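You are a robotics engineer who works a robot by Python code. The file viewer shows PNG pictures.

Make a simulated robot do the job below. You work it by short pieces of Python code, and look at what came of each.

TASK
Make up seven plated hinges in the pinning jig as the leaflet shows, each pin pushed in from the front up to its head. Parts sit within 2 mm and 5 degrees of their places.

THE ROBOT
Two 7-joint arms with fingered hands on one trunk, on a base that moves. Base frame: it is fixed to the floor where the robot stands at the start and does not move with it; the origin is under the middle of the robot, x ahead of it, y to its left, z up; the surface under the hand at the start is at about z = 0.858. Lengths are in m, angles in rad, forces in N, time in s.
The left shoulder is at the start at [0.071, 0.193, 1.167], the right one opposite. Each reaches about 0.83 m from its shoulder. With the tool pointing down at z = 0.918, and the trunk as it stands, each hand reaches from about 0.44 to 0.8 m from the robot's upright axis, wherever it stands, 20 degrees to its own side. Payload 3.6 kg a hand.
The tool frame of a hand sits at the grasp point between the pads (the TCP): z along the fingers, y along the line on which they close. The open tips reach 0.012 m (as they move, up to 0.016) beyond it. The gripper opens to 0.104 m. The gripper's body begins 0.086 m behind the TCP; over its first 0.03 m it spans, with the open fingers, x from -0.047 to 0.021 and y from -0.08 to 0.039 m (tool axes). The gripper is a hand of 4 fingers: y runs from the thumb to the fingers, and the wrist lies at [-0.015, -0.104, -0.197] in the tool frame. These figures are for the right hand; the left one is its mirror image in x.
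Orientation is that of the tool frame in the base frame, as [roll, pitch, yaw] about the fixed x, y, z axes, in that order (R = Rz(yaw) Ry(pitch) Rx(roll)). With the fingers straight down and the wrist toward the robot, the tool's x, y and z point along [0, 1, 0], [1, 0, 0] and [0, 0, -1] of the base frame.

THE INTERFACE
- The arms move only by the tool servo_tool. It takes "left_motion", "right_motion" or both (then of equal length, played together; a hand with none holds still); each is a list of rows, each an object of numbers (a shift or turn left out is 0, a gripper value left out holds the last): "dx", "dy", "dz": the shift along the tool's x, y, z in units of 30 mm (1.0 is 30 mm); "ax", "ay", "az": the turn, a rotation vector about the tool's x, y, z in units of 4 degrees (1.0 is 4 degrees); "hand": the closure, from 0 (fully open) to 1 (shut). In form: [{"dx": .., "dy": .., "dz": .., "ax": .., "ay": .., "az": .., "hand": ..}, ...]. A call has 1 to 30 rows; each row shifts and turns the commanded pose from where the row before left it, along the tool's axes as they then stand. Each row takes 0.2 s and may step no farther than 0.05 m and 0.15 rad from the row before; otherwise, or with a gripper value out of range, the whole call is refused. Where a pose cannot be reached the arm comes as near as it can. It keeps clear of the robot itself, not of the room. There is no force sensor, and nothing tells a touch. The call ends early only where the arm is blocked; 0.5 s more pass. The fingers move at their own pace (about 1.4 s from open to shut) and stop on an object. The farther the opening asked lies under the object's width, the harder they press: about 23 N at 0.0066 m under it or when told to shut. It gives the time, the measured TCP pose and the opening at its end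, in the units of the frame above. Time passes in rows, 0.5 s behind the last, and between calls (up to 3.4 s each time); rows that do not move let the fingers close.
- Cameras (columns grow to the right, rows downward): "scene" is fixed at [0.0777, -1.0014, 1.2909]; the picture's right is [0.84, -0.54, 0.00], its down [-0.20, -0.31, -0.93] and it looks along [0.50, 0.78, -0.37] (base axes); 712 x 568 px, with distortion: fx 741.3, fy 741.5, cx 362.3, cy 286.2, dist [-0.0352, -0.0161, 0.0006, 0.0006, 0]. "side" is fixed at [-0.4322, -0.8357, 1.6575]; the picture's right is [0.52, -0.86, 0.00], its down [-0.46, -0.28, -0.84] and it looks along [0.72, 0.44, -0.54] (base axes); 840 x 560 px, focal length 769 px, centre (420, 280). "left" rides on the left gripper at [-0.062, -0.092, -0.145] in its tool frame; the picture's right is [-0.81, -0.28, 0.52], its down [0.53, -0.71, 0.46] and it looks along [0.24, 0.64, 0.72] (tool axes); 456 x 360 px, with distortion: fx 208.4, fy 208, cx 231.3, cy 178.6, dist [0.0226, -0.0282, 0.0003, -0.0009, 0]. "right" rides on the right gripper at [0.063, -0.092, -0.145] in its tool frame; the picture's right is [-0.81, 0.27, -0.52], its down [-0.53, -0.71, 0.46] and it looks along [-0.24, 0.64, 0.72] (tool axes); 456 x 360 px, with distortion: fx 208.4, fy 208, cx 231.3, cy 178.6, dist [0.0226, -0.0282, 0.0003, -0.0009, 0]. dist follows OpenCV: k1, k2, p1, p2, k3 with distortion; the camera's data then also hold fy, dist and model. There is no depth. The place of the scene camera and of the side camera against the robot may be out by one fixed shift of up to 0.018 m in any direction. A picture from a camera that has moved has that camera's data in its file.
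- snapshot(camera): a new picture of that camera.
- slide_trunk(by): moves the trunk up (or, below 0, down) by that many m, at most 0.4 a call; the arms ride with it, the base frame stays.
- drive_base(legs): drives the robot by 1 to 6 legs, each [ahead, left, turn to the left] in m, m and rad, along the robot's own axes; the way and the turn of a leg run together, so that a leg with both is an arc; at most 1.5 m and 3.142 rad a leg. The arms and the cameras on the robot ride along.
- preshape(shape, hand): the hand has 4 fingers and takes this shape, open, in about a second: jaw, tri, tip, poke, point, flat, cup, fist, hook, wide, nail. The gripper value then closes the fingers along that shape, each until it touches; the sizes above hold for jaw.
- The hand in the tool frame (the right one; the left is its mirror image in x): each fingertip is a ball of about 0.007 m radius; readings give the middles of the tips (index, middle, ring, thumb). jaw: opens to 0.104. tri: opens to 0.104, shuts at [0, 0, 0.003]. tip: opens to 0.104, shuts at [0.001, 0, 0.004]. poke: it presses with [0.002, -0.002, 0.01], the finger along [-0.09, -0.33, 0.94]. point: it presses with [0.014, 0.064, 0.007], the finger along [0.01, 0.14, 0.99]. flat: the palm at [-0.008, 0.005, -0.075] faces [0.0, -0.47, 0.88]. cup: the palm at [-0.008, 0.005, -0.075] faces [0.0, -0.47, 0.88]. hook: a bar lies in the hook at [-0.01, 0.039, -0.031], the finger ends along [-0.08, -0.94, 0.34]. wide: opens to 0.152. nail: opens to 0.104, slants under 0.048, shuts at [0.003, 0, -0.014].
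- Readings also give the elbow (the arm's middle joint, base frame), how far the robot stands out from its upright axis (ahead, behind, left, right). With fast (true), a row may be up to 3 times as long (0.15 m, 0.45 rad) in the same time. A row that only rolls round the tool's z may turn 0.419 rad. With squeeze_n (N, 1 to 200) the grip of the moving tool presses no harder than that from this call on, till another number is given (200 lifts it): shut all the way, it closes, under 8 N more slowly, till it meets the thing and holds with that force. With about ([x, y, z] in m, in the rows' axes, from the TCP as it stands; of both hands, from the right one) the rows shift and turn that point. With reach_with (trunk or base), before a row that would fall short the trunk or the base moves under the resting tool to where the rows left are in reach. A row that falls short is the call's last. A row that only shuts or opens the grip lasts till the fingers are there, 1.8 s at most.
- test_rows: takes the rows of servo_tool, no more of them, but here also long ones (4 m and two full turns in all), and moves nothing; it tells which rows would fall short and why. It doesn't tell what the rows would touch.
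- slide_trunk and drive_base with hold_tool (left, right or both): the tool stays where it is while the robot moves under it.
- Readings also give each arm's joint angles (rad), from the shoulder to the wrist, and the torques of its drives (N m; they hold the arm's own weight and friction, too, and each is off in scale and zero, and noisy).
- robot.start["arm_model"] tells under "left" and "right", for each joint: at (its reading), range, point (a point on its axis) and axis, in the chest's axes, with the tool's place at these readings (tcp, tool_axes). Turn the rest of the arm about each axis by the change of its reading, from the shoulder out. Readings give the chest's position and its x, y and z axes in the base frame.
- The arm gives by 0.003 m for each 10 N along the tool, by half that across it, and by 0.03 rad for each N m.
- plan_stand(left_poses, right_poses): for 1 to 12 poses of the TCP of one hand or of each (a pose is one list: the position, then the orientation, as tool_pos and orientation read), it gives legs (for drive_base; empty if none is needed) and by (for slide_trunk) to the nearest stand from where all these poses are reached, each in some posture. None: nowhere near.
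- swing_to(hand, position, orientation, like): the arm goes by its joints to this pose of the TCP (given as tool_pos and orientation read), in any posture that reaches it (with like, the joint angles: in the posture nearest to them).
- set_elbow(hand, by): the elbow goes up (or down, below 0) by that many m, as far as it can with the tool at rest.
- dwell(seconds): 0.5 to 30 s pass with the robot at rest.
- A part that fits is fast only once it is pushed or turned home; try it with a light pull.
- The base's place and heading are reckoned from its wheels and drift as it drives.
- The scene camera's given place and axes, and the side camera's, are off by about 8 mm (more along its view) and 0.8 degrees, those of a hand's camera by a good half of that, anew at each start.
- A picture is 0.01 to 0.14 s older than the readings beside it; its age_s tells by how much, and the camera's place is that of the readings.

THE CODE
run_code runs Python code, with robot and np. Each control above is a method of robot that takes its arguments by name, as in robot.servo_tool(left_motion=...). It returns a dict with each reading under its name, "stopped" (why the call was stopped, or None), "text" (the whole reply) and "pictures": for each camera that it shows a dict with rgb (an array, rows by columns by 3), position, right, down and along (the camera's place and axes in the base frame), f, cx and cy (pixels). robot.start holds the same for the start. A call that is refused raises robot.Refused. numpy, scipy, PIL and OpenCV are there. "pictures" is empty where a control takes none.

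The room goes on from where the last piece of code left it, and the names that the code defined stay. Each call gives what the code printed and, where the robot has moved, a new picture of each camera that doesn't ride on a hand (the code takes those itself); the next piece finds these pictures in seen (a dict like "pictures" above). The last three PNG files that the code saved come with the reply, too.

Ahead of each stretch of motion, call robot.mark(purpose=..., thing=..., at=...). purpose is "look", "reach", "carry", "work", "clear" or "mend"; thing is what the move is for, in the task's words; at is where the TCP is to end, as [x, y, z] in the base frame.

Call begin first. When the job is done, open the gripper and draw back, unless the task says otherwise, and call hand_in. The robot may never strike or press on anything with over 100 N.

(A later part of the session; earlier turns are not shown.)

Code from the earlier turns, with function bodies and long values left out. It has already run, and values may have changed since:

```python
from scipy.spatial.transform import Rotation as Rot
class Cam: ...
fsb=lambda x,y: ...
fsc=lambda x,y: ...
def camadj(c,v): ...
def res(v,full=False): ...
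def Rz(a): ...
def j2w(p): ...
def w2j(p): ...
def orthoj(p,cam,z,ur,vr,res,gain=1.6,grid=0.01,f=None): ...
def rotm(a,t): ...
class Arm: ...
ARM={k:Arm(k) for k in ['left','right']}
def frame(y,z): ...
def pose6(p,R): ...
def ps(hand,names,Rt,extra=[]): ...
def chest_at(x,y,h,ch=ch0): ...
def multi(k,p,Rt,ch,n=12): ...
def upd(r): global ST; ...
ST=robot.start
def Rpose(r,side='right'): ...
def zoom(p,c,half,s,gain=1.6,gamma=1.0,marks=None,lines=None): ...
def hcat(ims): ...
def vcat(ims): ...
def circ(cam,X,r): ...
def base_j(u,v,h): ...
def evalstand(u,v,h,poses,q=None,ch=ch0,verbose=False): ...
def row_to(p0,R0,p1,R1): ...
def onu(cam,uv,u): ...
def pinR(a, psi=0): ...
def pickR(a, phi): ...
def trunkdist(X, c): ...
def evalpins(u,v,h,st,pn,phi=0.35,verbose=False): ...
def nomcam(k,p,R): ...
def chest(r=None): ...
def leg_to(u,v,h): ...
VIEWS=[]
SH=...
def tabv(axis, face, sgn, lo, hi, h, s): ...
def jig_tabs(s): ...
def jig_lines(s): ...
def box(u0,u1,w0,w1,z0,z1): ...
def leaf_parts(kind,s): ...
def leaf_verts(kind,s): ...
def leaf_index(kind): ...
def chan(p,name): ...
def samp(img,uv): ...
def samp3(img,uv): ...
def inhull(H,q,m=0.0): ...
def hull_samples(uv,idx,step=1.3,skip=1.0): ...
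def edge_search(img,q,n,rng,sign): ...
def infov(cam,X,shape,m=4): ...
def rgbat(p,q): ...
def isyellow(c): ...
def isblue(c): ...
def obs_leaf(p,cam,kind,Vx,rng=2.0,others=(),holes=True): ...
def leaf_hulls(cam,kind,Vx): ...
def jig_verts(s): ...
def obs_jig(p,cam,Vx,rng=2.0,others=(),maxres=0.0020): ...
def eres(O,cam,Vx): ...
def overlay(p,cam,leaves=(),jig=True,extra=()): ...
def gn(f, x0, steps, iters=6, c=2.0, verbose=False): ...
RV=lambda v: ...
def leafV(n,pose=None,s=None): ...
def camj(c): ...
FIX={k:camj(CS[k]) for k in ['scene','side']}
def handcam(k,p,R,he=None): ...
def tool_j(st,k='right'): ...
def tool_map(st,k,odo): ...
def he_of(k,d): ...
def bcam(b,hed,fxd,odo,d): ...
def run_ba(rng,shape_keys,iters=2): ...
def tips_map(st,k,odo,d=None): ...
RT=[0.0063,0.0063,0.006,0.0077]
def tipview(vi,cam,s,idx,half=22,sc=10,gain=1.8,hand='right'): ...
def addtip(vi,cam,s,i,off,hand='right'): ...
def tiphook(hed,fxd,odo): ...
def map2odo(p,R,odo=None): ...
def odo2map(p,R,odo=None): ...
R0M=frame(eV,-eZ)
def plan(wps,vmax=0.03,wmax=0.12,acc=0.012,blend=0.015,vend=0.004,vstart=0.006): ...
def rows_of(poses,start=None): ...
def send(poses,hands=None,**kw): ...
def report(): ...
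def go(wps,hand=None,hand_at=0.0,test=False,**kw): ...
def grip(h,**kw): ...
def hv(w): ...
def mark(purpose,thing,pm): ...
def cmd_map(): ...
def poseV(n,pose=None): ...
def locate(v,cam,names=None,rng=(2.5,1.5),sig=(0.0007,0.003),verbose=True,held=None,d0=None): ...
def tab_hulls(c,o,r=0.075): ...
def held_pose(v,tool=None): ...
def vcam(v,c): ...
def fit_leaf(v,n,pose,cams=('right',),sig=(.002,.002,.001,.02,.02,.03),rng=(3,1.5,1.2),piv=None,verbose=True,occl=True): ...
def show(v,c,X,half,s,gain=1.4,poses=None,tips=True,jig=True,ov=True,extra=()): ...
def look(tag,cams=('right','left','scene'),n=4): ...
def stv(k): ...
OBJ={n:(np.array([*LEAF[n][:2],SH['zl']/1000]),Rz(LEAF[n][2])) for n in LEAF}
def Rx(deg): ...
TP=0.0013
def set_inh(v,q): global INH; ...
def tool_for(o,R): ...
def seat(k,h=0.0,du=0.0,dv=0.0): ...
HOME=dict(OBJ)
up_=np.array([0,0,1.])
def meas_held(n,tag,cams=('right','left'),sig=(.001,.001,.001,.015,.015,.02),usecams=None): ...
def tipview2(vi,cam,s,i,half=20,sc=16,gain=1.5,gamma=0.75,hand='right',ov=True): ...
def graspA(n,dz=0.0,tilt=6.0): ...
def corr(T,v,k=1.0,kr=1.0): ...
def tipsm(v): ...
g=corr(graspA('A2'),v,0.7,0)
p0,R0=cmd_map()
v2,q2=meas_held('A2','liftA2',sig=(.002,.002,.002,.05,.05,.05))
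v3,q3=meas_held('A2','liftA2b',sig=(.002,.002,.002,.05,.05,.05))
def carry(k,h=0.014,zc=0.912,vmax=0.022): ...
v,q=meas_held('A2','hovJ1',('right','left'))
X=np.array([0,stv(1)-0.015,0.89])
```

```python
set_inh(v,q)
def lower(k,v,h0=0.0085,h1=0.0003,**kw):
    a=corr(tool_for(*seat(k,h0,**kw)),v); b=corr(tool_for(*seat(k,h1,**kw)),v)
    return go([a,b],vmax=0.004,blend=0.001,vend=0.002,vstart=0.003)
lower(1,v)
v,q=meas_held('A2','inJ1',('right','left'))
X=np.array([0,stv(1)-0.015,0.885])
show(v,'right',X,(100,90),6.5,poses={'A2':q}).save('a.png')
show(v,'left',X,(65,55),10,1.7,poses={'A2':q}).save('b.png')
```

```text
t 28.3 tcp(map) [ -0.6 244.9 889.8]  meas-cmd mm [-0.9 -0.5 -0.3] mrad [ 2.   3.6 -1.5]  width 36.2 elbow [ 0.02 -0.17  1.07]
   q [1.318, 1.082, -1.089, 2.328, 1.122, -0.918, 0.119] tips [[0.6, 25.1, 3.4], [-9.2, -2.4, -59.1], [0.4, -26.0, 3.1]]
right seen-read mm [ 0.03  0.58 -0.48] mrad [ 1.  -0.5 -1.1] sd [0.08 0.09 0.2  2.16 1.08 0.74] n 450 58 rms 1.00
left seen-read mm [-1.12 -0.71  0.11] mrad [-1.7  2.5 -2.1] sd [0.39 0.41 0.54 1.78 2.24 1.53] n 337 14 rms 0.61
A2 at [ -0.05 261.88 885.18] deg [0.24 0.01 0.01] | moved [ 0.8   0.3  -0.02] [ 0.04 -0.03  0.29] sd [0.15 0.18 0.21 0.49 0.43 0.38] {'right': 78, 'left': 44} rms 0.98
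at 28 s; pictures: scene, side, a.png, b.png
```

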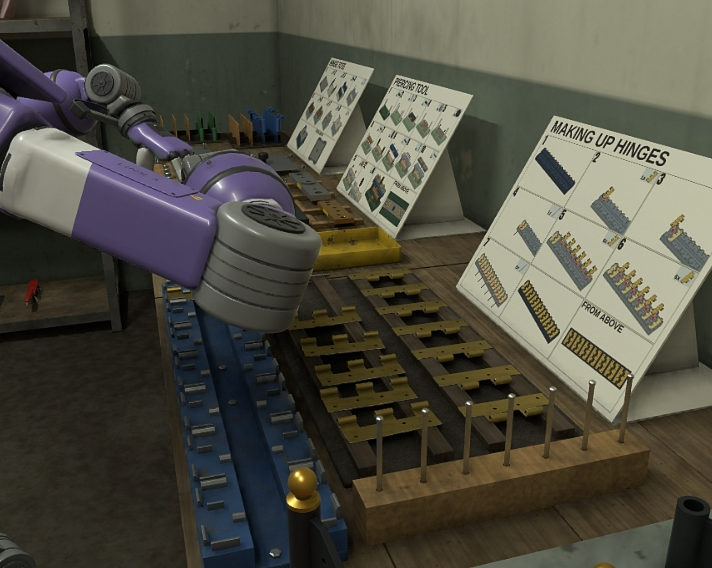

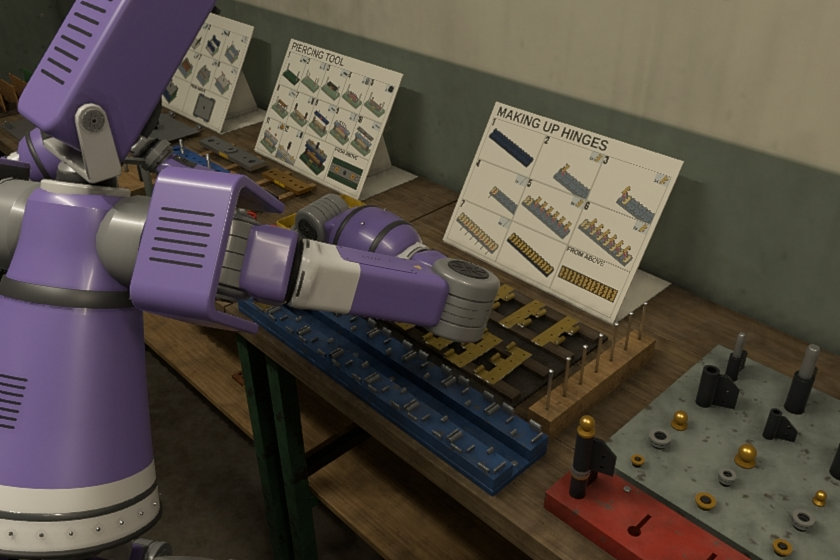

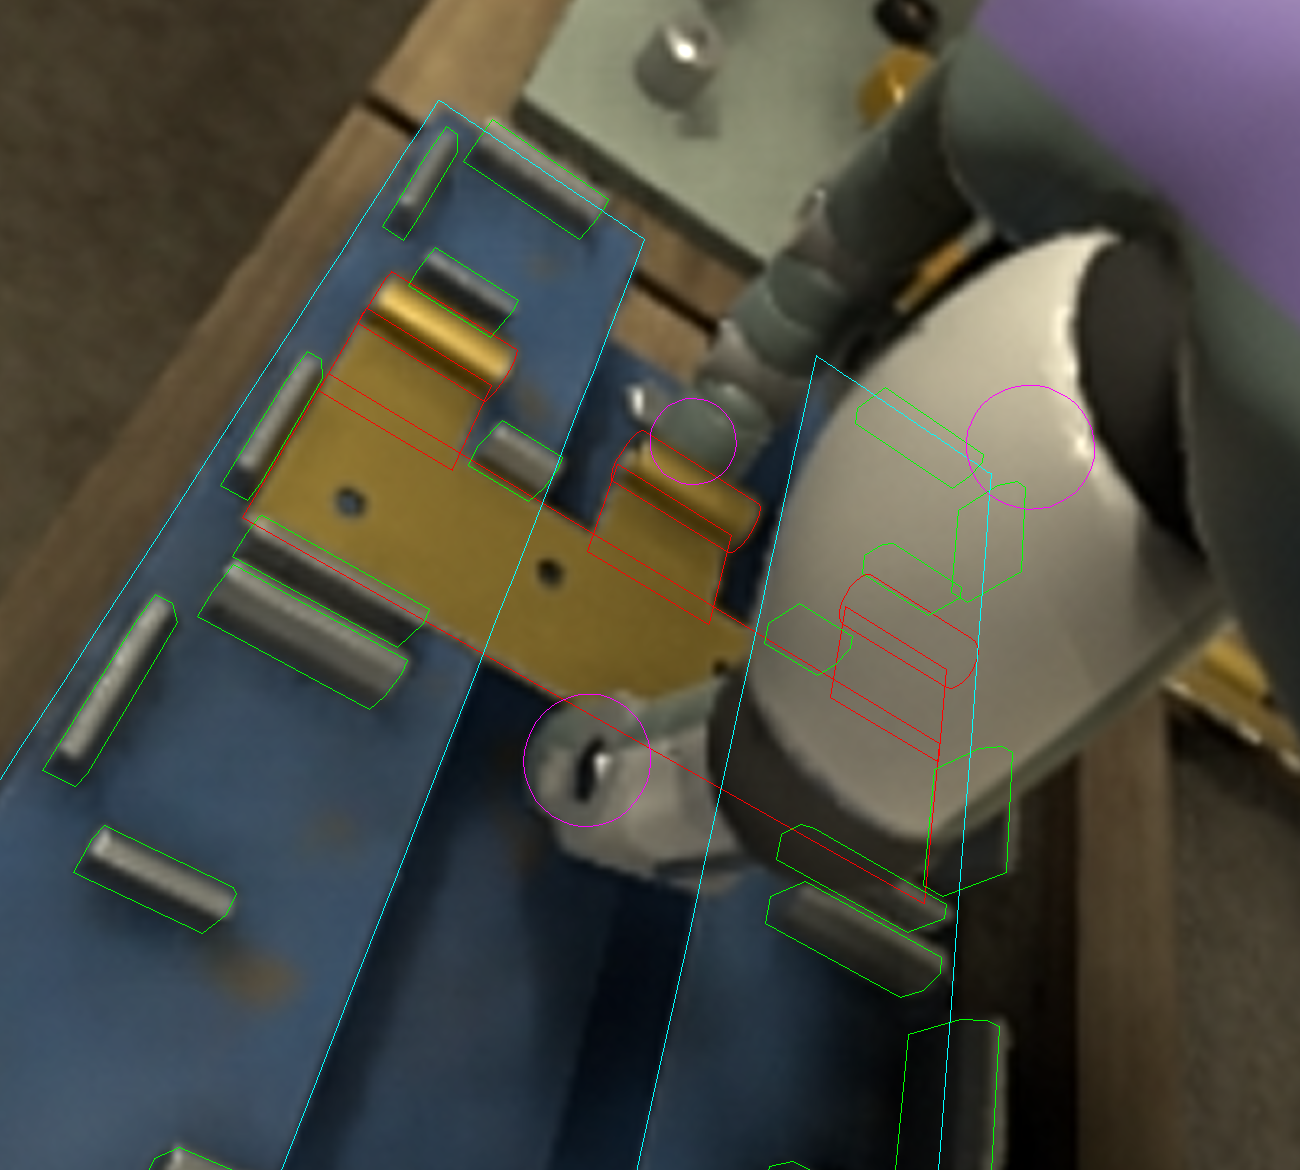

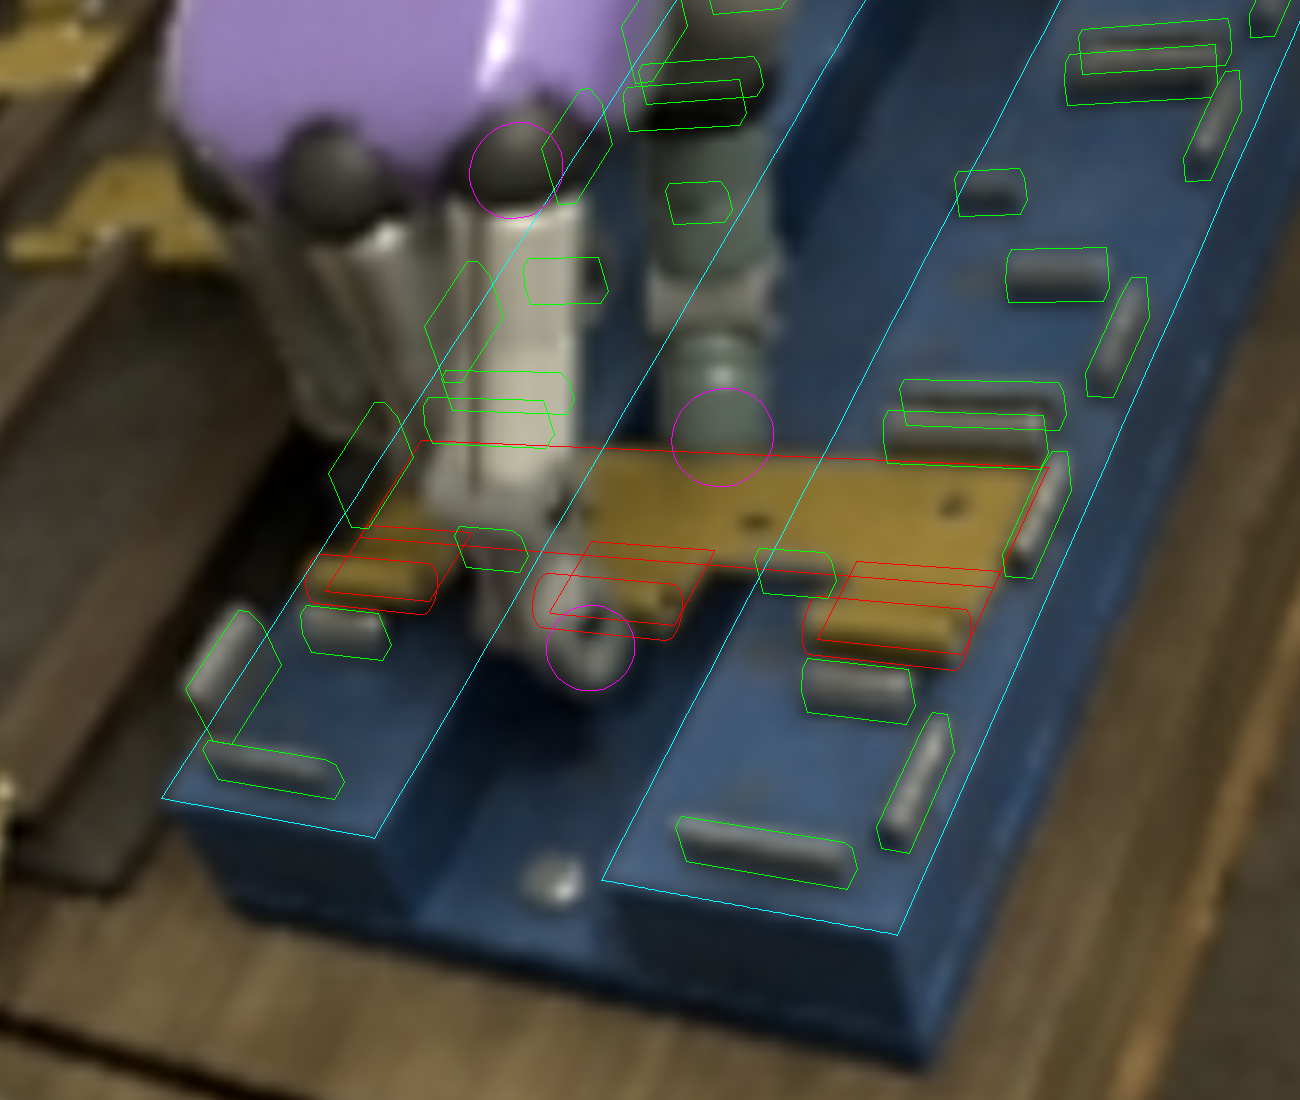

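```python
def graspB(n,dz=0.0,tilt=-4.6,du=0.0135):
    o,R=OBJ[n]; return o+R@np.array([du,0.0164,0.0060+dz]),R@Rx(tilt)@R0M
OBJ['A2']=(np.array([q[0][0],q[0][1],SH['zr']/1000+TP]),np.eye(3)); PLACED={'A2':1}
def hop(g,zc=0.924,**kw):
    p0,R0=cmd_map(); return go([(np.r_[p0[:2],max(zc,p0[2])],R0),(np.r_[g[0][:2],zc],g[1]),g],**{'vmax':0.035,'blend':0.012,**kw})
g=graspB('B1',0.012); hop(g,test=True)
p,Rr=map2odo(*g); print(ARM['right'].ik(p,Rr,np.array(ST['right_joint angles']),chest()))
g=graspB('B2',0.012); hop(g,test=True)
p,Rr=map2odo(*g); print(ARM['right'].ik(p,Rr,np.array(ST['right_joint angles']),chest()))
```

```text
14 rows: every row is in reach
(array([ 1.73592262,  0.51169688, -1.03844014,  0.78291884,  1.55482824, -1.25634469, -0.92438461]), np.float64(3.0507398405516547e-07), np.float64(0.7480088384945471), array([ 0.42286244, -0.26563207,  1.09183399]))
14 rows: every row is in reach
(array([ 1.67538964,  0.72258215, -1.03956516,  0.97660489,  1.63157467, -1.26988951, -0.93840517]), np.float64(8.352108316261958e-06), np.float64(0.7372404949047351), array([ 0.40291939, -0.32991052,  1.08805692]))
at 28 s; pictures: scene, side
```

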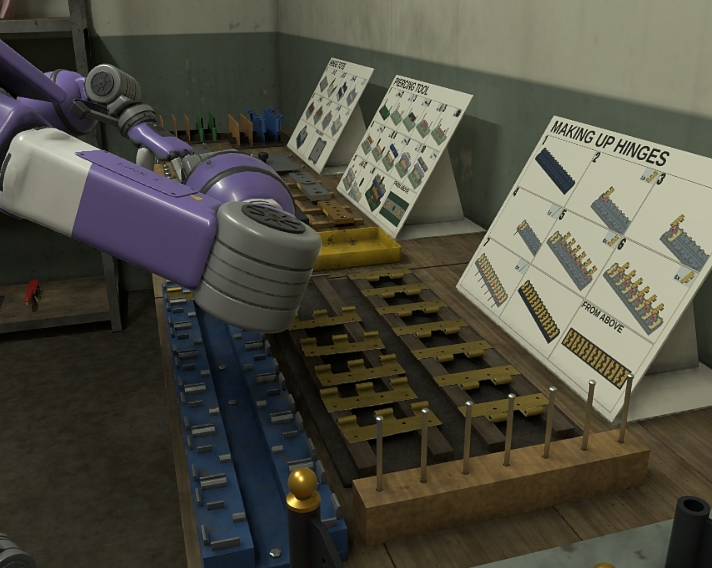

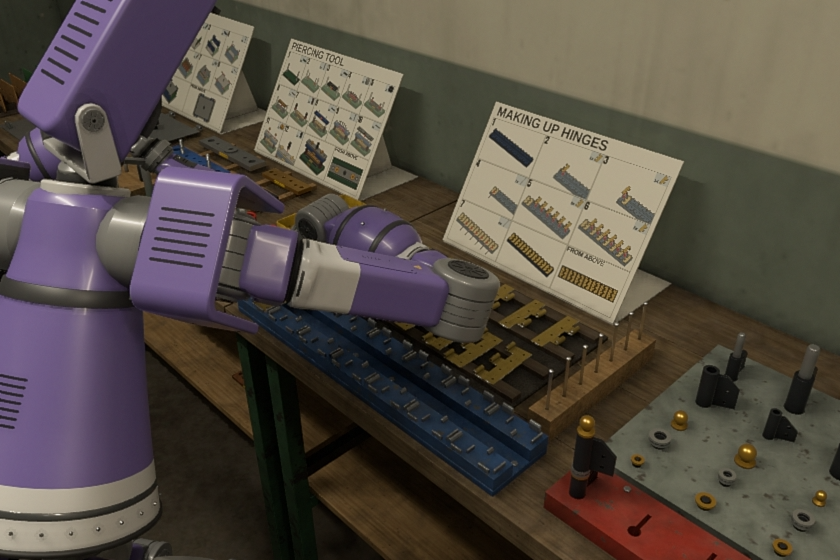

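```python
print('tray',np.round(FIX['scene'].onz(np.array([[296,271.],[399,261.]]),0.858),3))
mark('clear','three-knuckle hinge leaf',cmd_map()[0])
grip(hv(0.050))
mark('reach','two-knuckle hinge leaf',graspB('B1')[0])
g=graspB('B1',0.012); hop(g)
v=look('preB1'); locate(v,'right'); locate(v,'left'); print(tipsm(v),np.round(OBJ['B1'][0]*1000,1))
fit_leaf(v,'A2',OBJ['A2'],('left',),sig=(.001,.001,.001,.02,.02,.02))
show(v,'right',g[0]+np.array([-0.03,0.0,0]),(130,100),5).save('a.png')
show(v,'left',np.array([0,stv(1)-0.015,0.885]),(65,55),10,1.7).save('b.png')
```

```text
tray [[0.162 0.365 0.858]
 [0.342 0.36  0.858]]
t 29.8 tcp(map) [ -0.8 245.2 889.7]  meas-cmd mm [-1.  -0.2 -0.4] mrad [ 3.   3.6 -1.5]  width 49.7 elbow [ 0.02 -0.17  1.07]
   q [1.318, 1.082, -1.089, 2.328, 1.122, -0.918, 0.12] tips [[0.0, 32.0, 3.9], [-9.0, -2.9, -47.8], [-0.1, -32.9, 1.5]]
t 33.0 tcp(map) [292.7 276.3 888. ]  meas-cmd mm [-1.7  0.9  0.9] mrad [ 1.6 -1.7  3.7]  width 50.0 elbow [0.08 0.02 1.09]
   q [1.738, 0.517, -1.045, 0.794, 1.562, -1.253, -0.922] tips [[0.0, 32.0, 3.9], [-8.7, -4.3, -47.5], [-0.1, -32.9, 1.5]]
right seen-read mm [ 1.25  0.06 -0.58] mrad [-0.7 -0.2 -0.4] sd [0.11 0.07 0.18 2.47 2.63 1.27] n 0 434 rms 1.13
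left seen-read mm [-1.32 -0.58 -0.01] mrad [-0.8  3.  -2.2] sd [0.38 0.38 0.51 1.54 2.01 1.25] n 421 115 rms 0.72
[[293.8, 307.9, 881.0], [302.5, 275.8, 935.2], [294.1, 243.4, 888.6]] [280.8 259.  869.1]
A2 at [ -0.03 261.6  885.51] deg [ 1.02 -0.01  0.22] | moved [ 0.1  -0.27 -0.  ] [ 1.02 -0.01  0.22] sd [0.45 0.65 0.65 0.72 0.6  0.62] {'left': 57} rms 0.75
at 33 s; pictures: scene, side, a.png, b.png
```

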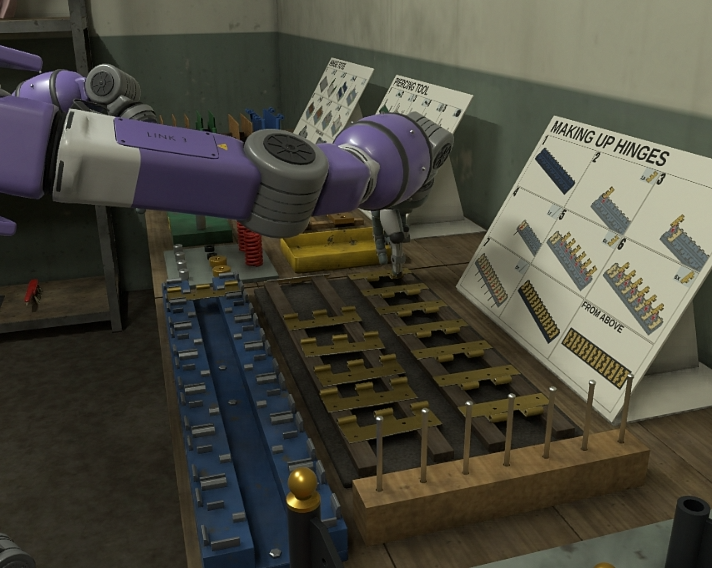

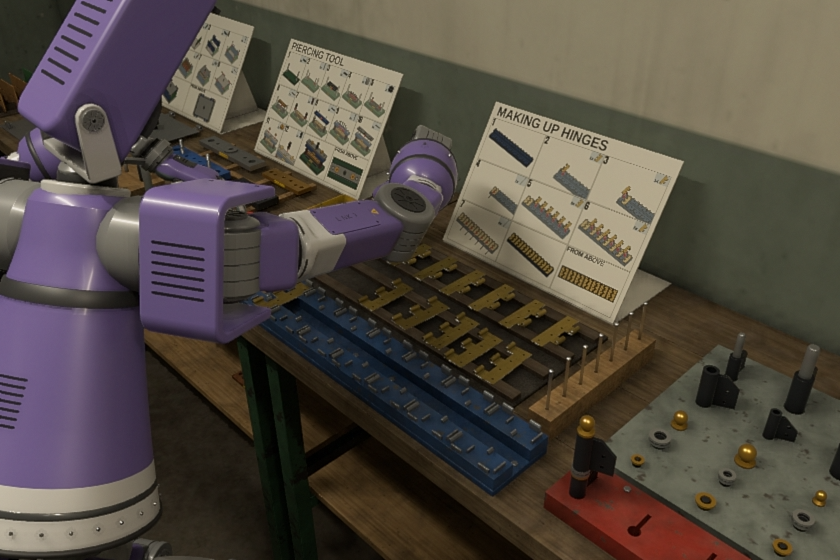

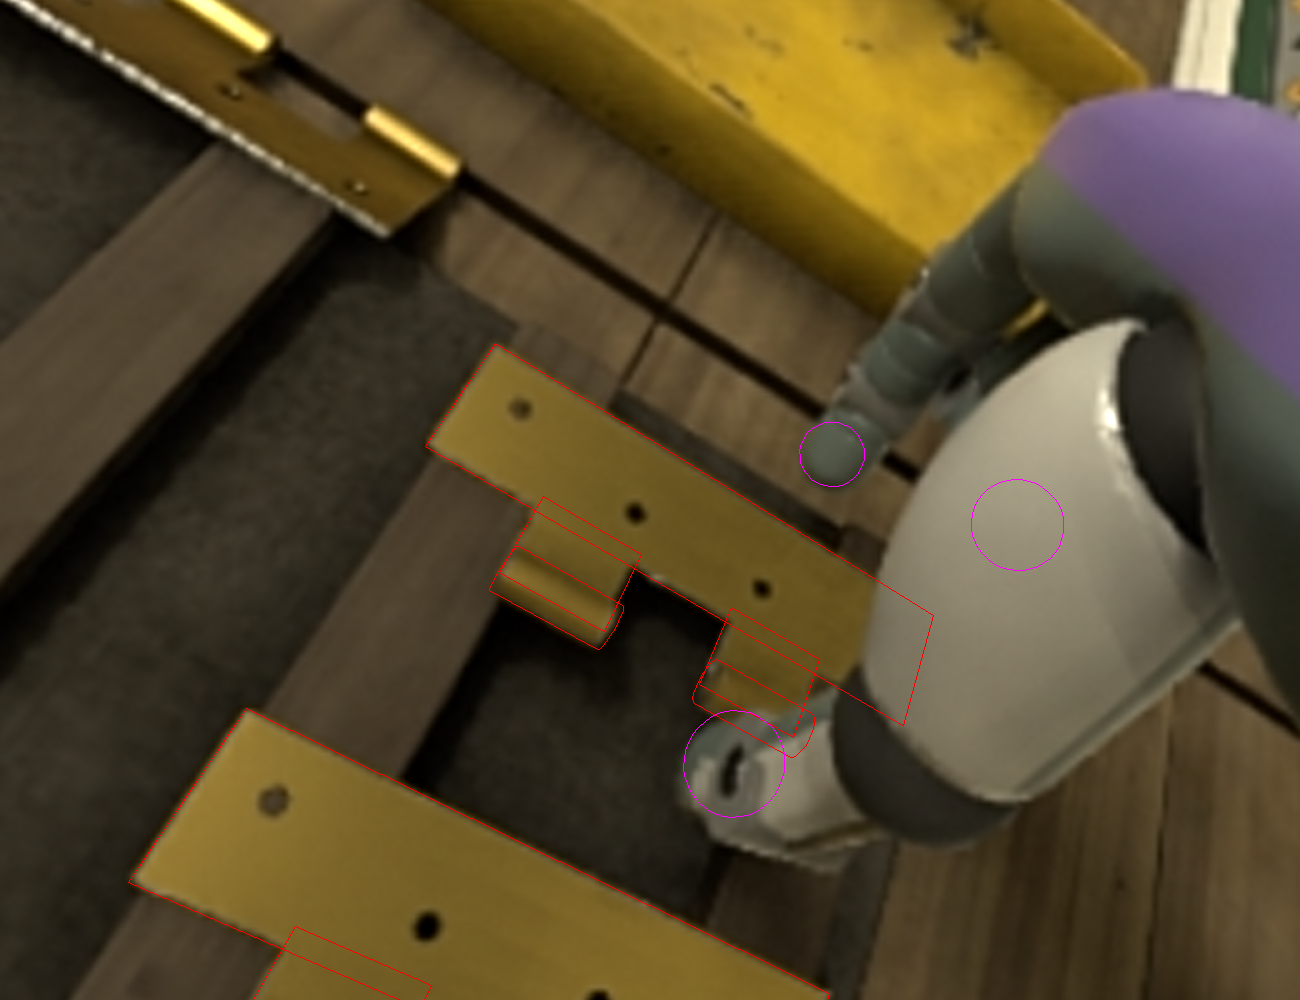

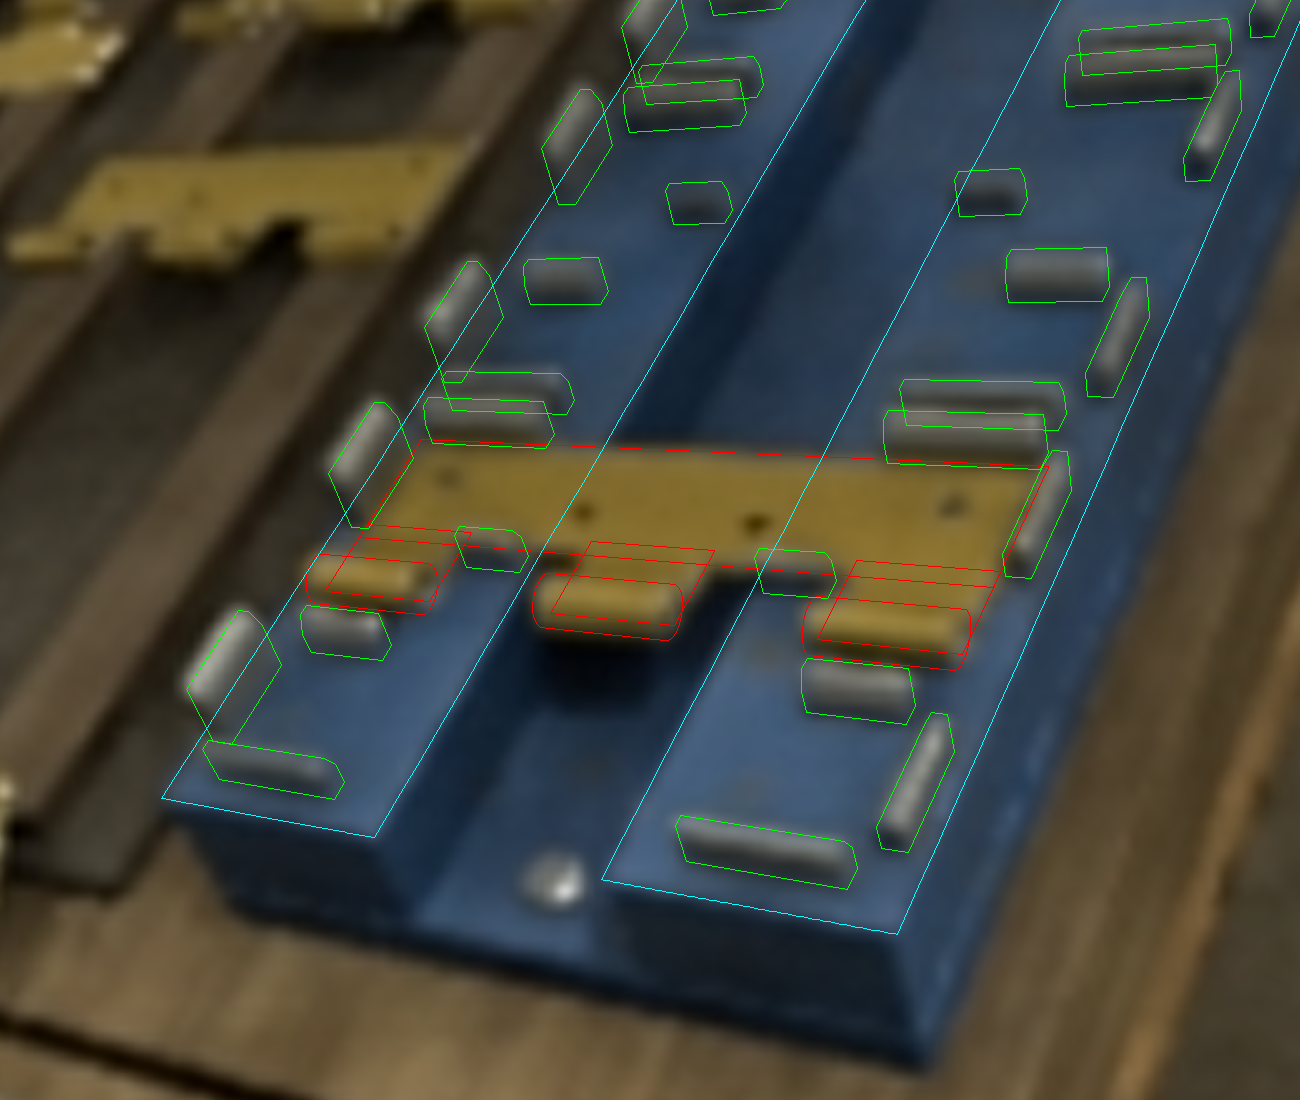

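```python
def pick(n,G,v,lift=0.005,w=0.034,sq=8,kc=0.7):
    g=corr(G,v,kc,0); go([g],vmax=0.008)
    grip(hv(w),squeeze_n=sq)
    v=look('grip'+n,('right','left')); locate(v,'right',names=[m for m in OBJ if m!=n]); locate(v,'left',verbose=False); print(tipsm(v))
    q=fit_leaf(v,n,OBJ[n],('right',),sig=(.002,.002,.0005,.02,.005,.03)); set_inh(v,q); HOME[n]=OBJ.pop(n)
    return v,q
v,q=pick('B1',graspB('B1'),v)
p0,R0=cmd_map(); mark('carry','two-knuckle hinge leaf',tool_for(*seat(1))[0])
go([(p0+up_*0.006,R0)],vmax=0.004)
v2,q2=meas_held('B1','liftB1',('right','left','scene'),sig=(.002,.002,.002,.05,.1,.05),usecams=('right','scene')); print(tipsm(v2))
hcat([show(v,'right',p0-[0.015,0,0],(65,70),5.3,poses={'B1':q}),show(v2,'right',p0-[0.015,0,0],(65,70),5.3,poses={'B1':q2})]).save('a.png')
show(v2,'scene',p0-[0.015,0,0],(45,28),14,2.2,poses={'B1':q2}).save('b.png')
```

```text
t 33.8 tcp(map) [294.1 274.1 874.7]  meas-cmd mm [-0.5 -0.6 -0.2] mrad [ 1.6 -0.7  2.7]  width 50.0 elbow [0.07 0.02 1.09]
   q [1.721, 0.504, -1.042, 0.761, 1.56, -1.237, -0.951] tips [[0.0, 32.0, 3.9], [-8.7, -4.3, -47.5], [-0.1, -32.9, 1.5]]
t 35.1 tcp(map) [294.8 274.3 875.7]  meas-cmd mm [ 0.2 -0.3  0.8] mrad [ 1.6 -2.7  2.7]  width 38.2 elbow [0.07 0.02 1.09]
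   q [1.723, 0.504, -1.042, 0.763, 1.56, -1.237, -0.949] tips [[0.2, 24.3, 2.9], [-8.8, -3.2, -53.2], [-0.3, -25.5, 3.3]]
right seen-read mm [ 0.36  1.31 -0.48] mrad [ 1.   0.5 -0.1] sd [0.13 0.06 0.27 2.88 2.75 1.47] n 0 312 rms 1.26
[[294.9, 299.7, 870.5], [303.8, 276.6, 928.6], [295.5, 250.0, 873.9]]
B1 at [280.42 258.63 869.42] deg [-0.28  0.02 -0.39] | moved [-0.27 -0.32  0.18] [-0.28  0.02 -0.38] sd [0.12 0.25 0.41 0.52 0.27 0.28] {'right': 145} rms 1.12
t 36.0 tcp(map) [294.2 275.  881.2]  meas-cmd mm [-0.4  0.3  0.3] mrad [ 1.6 -0.7  2.7]  width 31.8 elbow [0.07 0.02 1.09]
   q [1.73, 0.508, -1.04, 0.773, 1.559, -1.246, -0.939] tips [[-0.4, 22.0, 4.6], [-8.8, -2.8, -59.0], [0.2, -22.8, 2.8]]
right seen-read mm [0.86 0.8  0.01] mrad [0.4 0.2 0.3] sd [0.13 0.07 0.29 2.89 2.77 1.51] n 0 300 rms 1.25
left seen-read mm [-1.13 -0.57  0.12] mrad [-2.   2.2 -2.1] sd [0.37 0.38 0.51 1.54 1.99 1.24] n 417 119 rms 0.75
B1 at [279.53 261.53 876.04] deg [-8.46 -0.45 -0.8 ] | moved [-0.63  2.53 -2.24] [-8.14 -0.55 -0.43] sd [0.13 0.32 0.53 0.47 0.84 0.56] {'right': 130, 'scene': 10} rms 1.02
[[295.4, 297.4, 875.0], [303.8, 277.7, 940.3], [294.9, 252.9, 880.2]]
at 36 s; pictures: scene, side, a.png, b.png
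```

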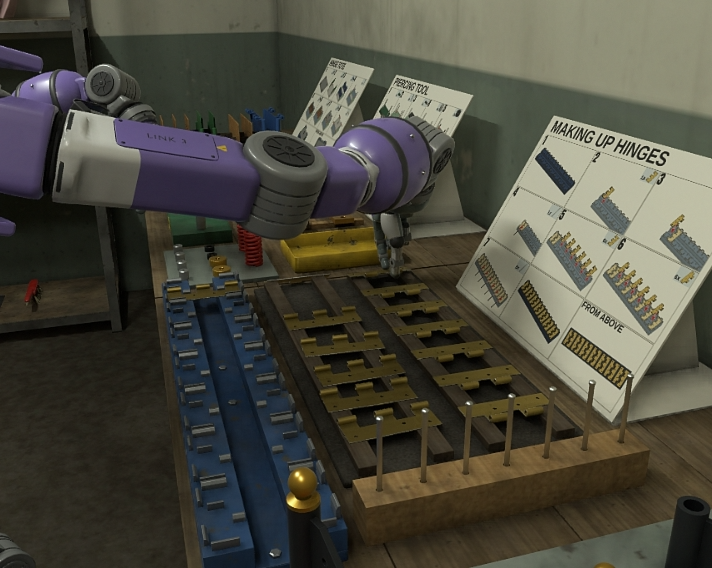

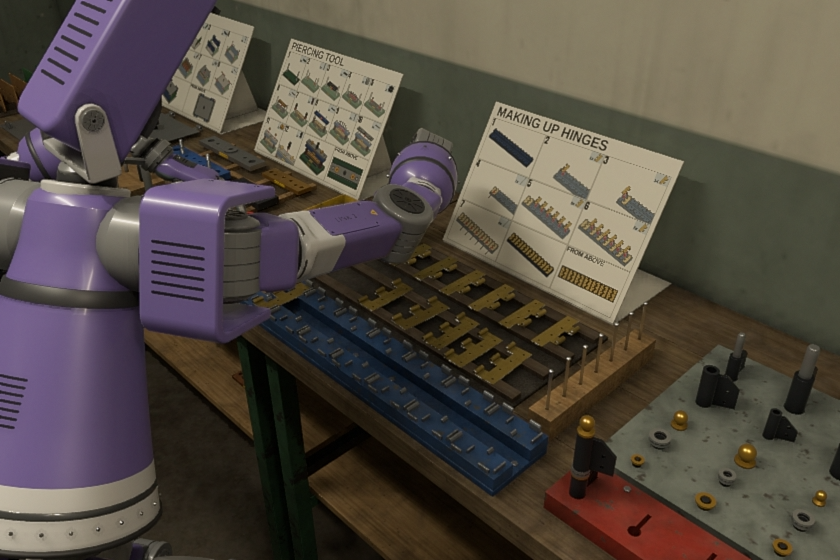

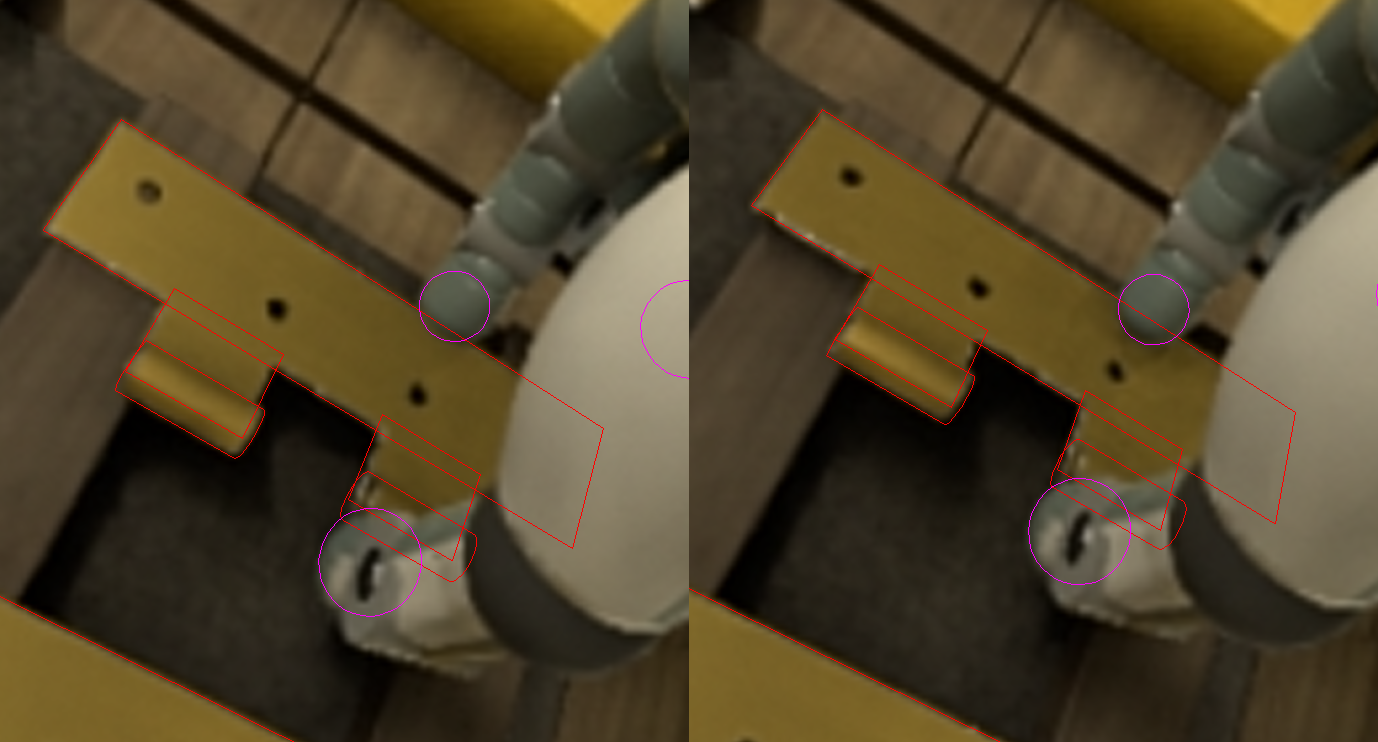

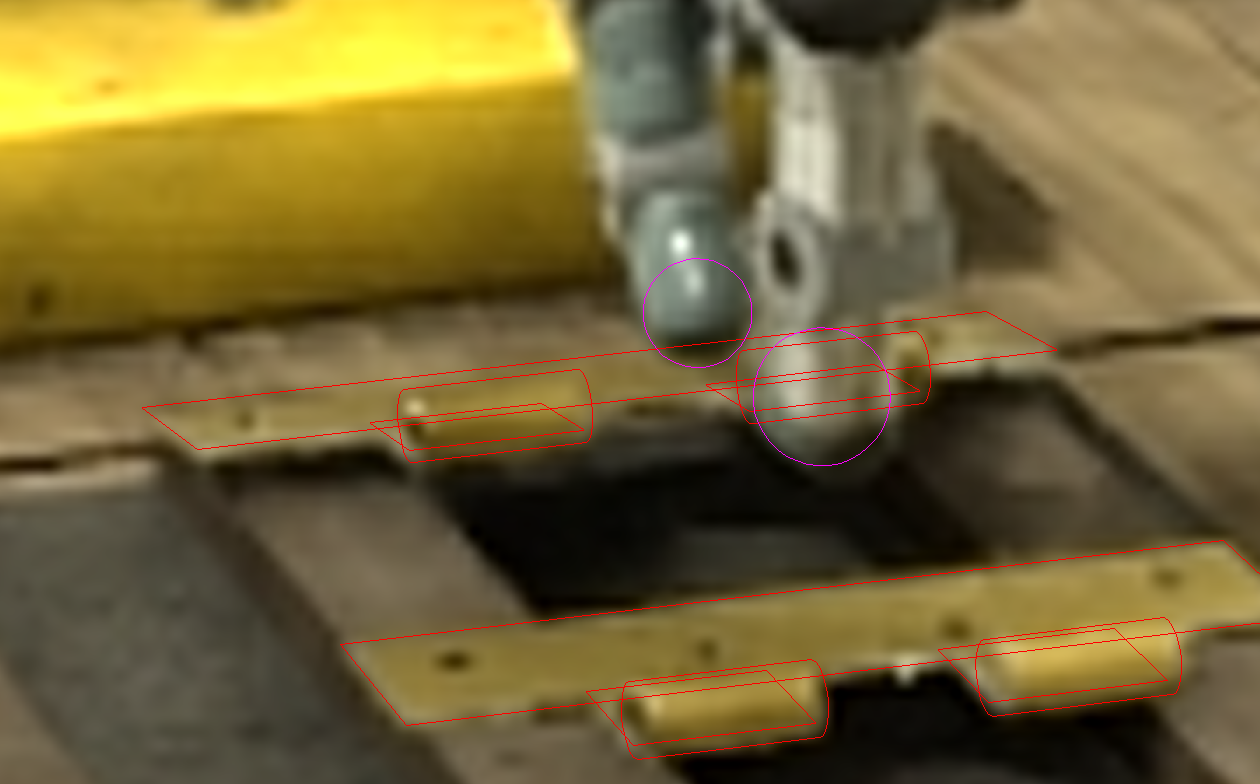

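```python
set_inh(v2,q2); p0,R0=cmd_map()
go([(p0+up_*0.004,R0)],vmax=0.004)
v3,q3=meas_held('B1','liftB1b',('right','left','scene'),sig=(.002,.002,.002,.05,.1,.05),usecams=('right','scene')); print(tipsm(v3))
hcat([show(v2,'right',p0-[0.015,0,0],(65,70),5.3,poses={'B1':q2}),show(v3,'right',p0-[0.015,0,0],(65,70),5.3,poses={'B1':q3})]).save('a.png')
vcat([show(v2,'scene',p0-[0.015,0,0.003],(45,20),14,2.2,ov=False),show(v3,'scene',p0-[0.015,0,0.003],(45,20),14,2.2,ov=False)]).save('b.png')
```

```text
t 36.9 tcp(map) [296.1 275.  885.3]  meas-cmd mm [1.5 0.3 0.4] mrad [ 1.6 -2.7  2.7]  width 36.3 elbow [0.07 0.01 1.09]
   q [1.733, 0.511, -1.038, 0.78, 1.557, -1.251, -0.932] tips [[0.1, 24.3, 4.9], [-9.3, -4.0, -48.1], [-0.2, -25.3, 3.0]]
right seen-read mm [-1.01  0.79 -0.5 ] mrad [ 1.   0.7 -0.5] sd [0.14 0.07 0.29 2.89 2.78 1.52] n 0 298 rms 1.21
left seen-read mm [-1.2  -0.56  0.09] mrad [-2.1  2.4 -2.1] sd [0.38 0.38 0.51 1.56 2.07 1.27] n 408 106 rms 0.73
B1 at [279.22 260.75 869.68] deg [ 0.34 -0.39 -1.54] | moved [-0.08 -0.55 -6.86] [ 8.77  0.03 -0.65] sd [0.12 0.26 0.39 0.55 0.73 0.43] {'right': 134, 'scene': 25} rms 0.93
[[294.9, 299.6, 878.1], [304.3, 275.5, 933.1], [295.3, 250.3, 883.8]]
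at 37 s; pictures: scene, side, a.png, b.png
```

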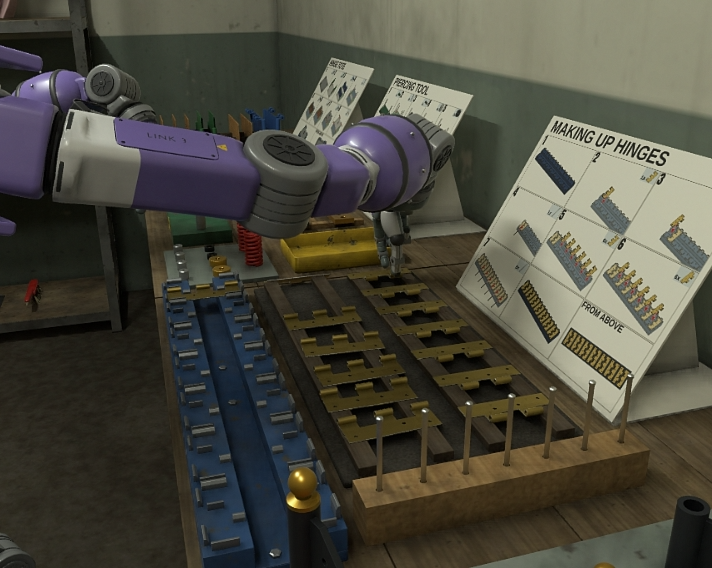

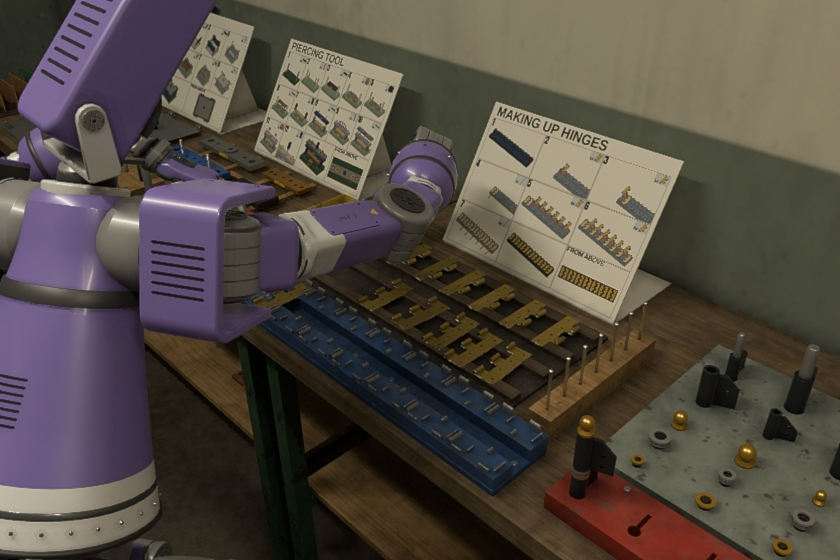

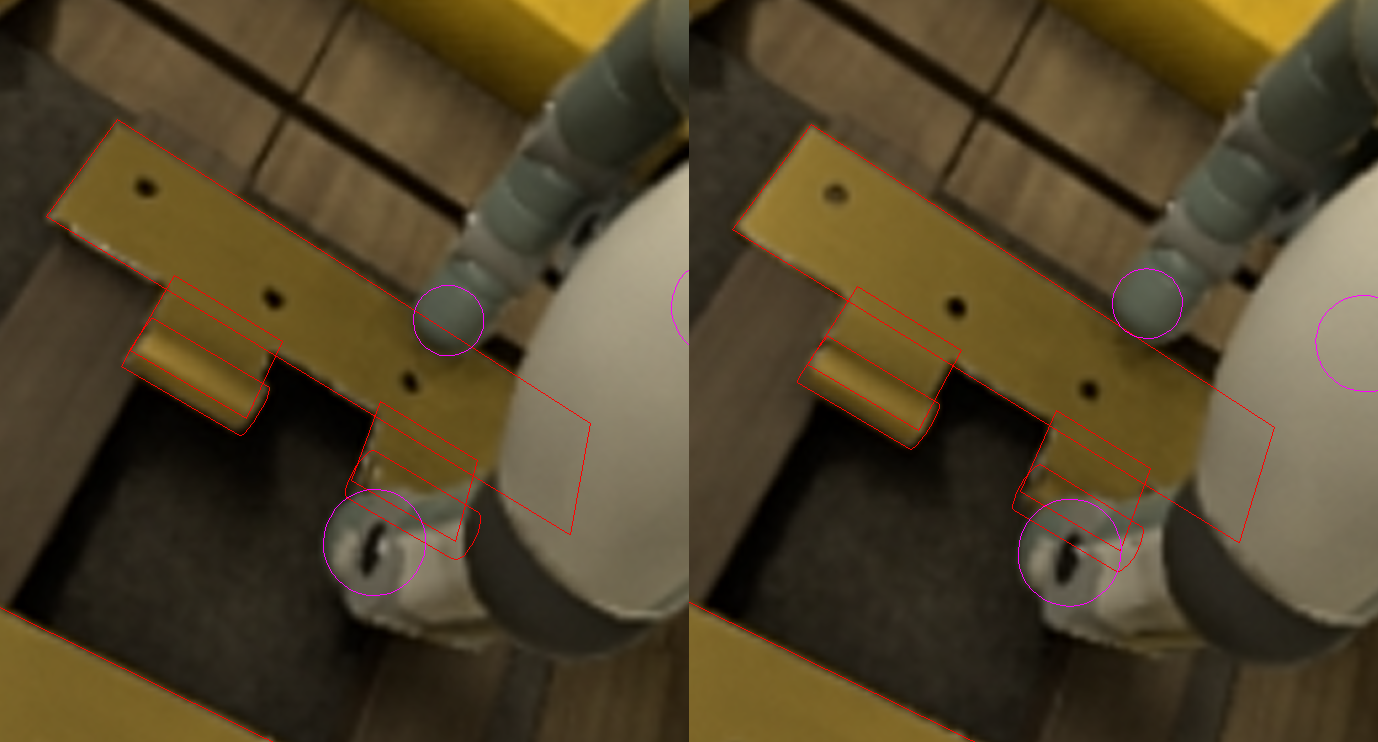

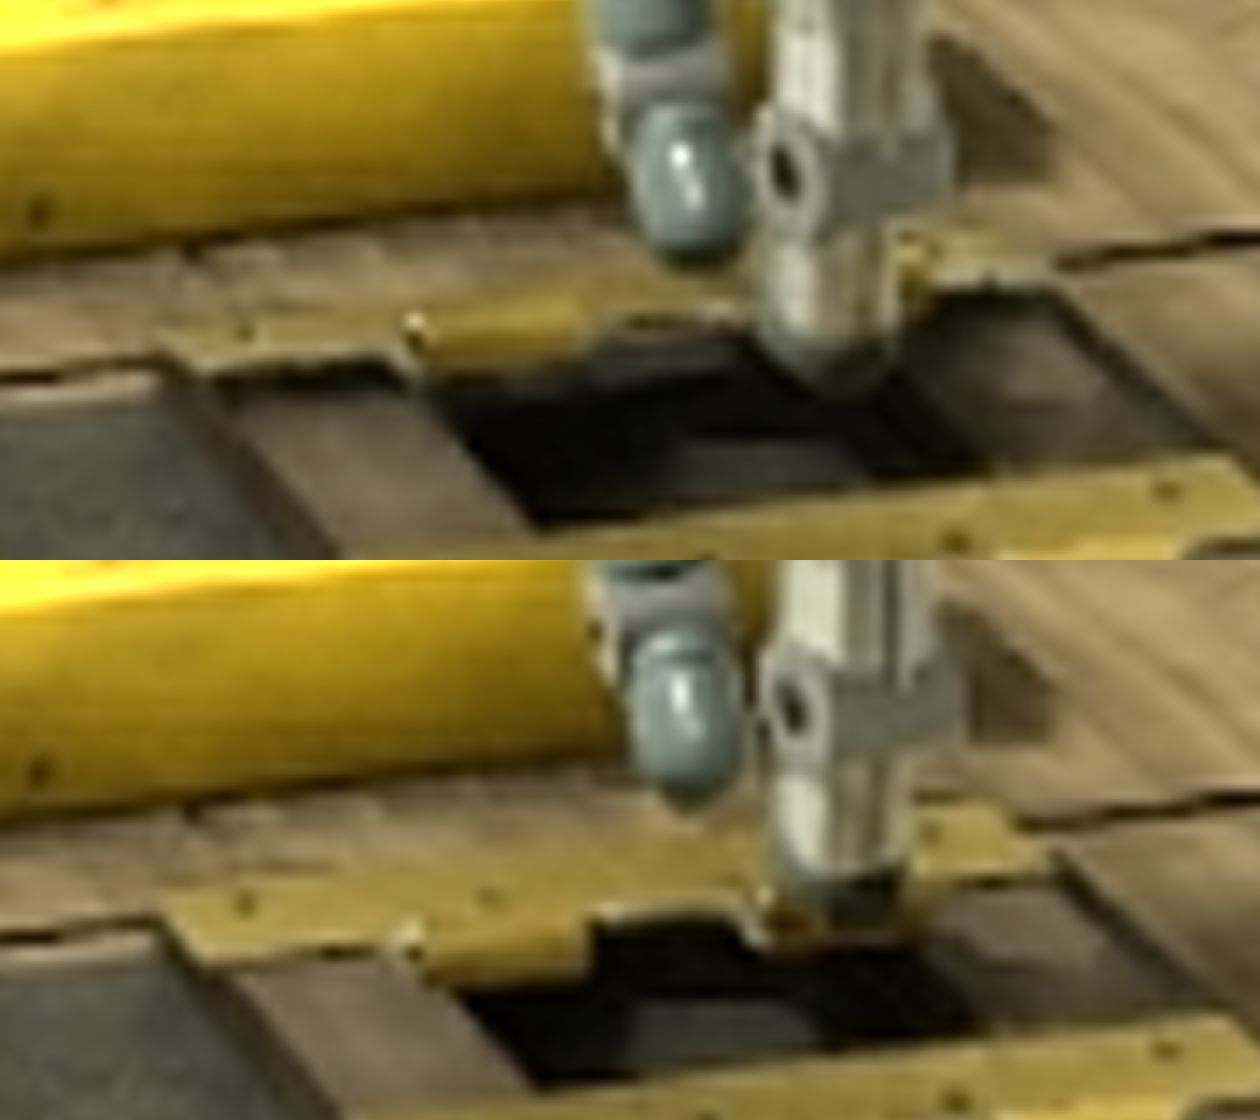

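```python
q=fit_leaf(v3,'B1',(np.r_[q3[0][:2],SH['zl']/1000],Rz(-0.02)),('right','scene'),sig=(.002,.002,.00005,.001,.001,.05)); OBJ['B1']=q
ims=[]
for tag in ['gripA2','liftA2','hovJ1','gripB1','liftB1','liftB1b']:
    x=[w for w in VIEWS if w['tag']==tag][-1]; c=handcam('right',np.zeros(3),np.eye(3)); T=np.array(x['st']['right_fingertips'])
    cen=c.proj(np.array([0,0.025,0.004]))
    a=zoom(x['right'],cen+[3,-8],(15,22),7.5,2.0,0.9,lines=[(circ(c,T[0],RT[0]),(255,0,255))],marks=[cen])
    cen=c.proj(np.array([0,-0.026,0.003]))
    b=zoom(x['right'],cen+[0,0],(15,20),7.5,1.6,0.9,lines=[(circ(c,T[3],RT[3]),(255,0,255))],marks=[cen])
    ims.append(vcat([a,b])); print(tag,T[0]*1000,T[3]*1000)
hcat(ims).save('a.png')
```

```text
B1 at [279.37 261.17 869.15] deg [ 0.01  0.   -1.3 ] | moved [0.2  0.42 0.01] [ 0.01  0.   -0.16] sd [0.12 0.13 0.05 0.06 0.06 0.26] {'right': 134, 'scene': 27} rms 0.95
gripA2 [-0.2 24.6  4.1] [  0.3 -26.    2.9]
liftA2 [ 0.8 25.1  4. ] [  0.3 -26.    2.9]
hovJ1 [ 0.6 25.1  3.4] [  1.  -27.    3.5]
gripB1 [ 0.2 24.3  2.9] [ -0.3 -25.5   3.3]
liftB1 [-0.4 22.   4.6] [  0.2 -22.8   2.8]
liftB1b [ 0.1 24.3  4.9] [ -0.2 -25.3   3. ]
at 37 s; pictures: a.png
```

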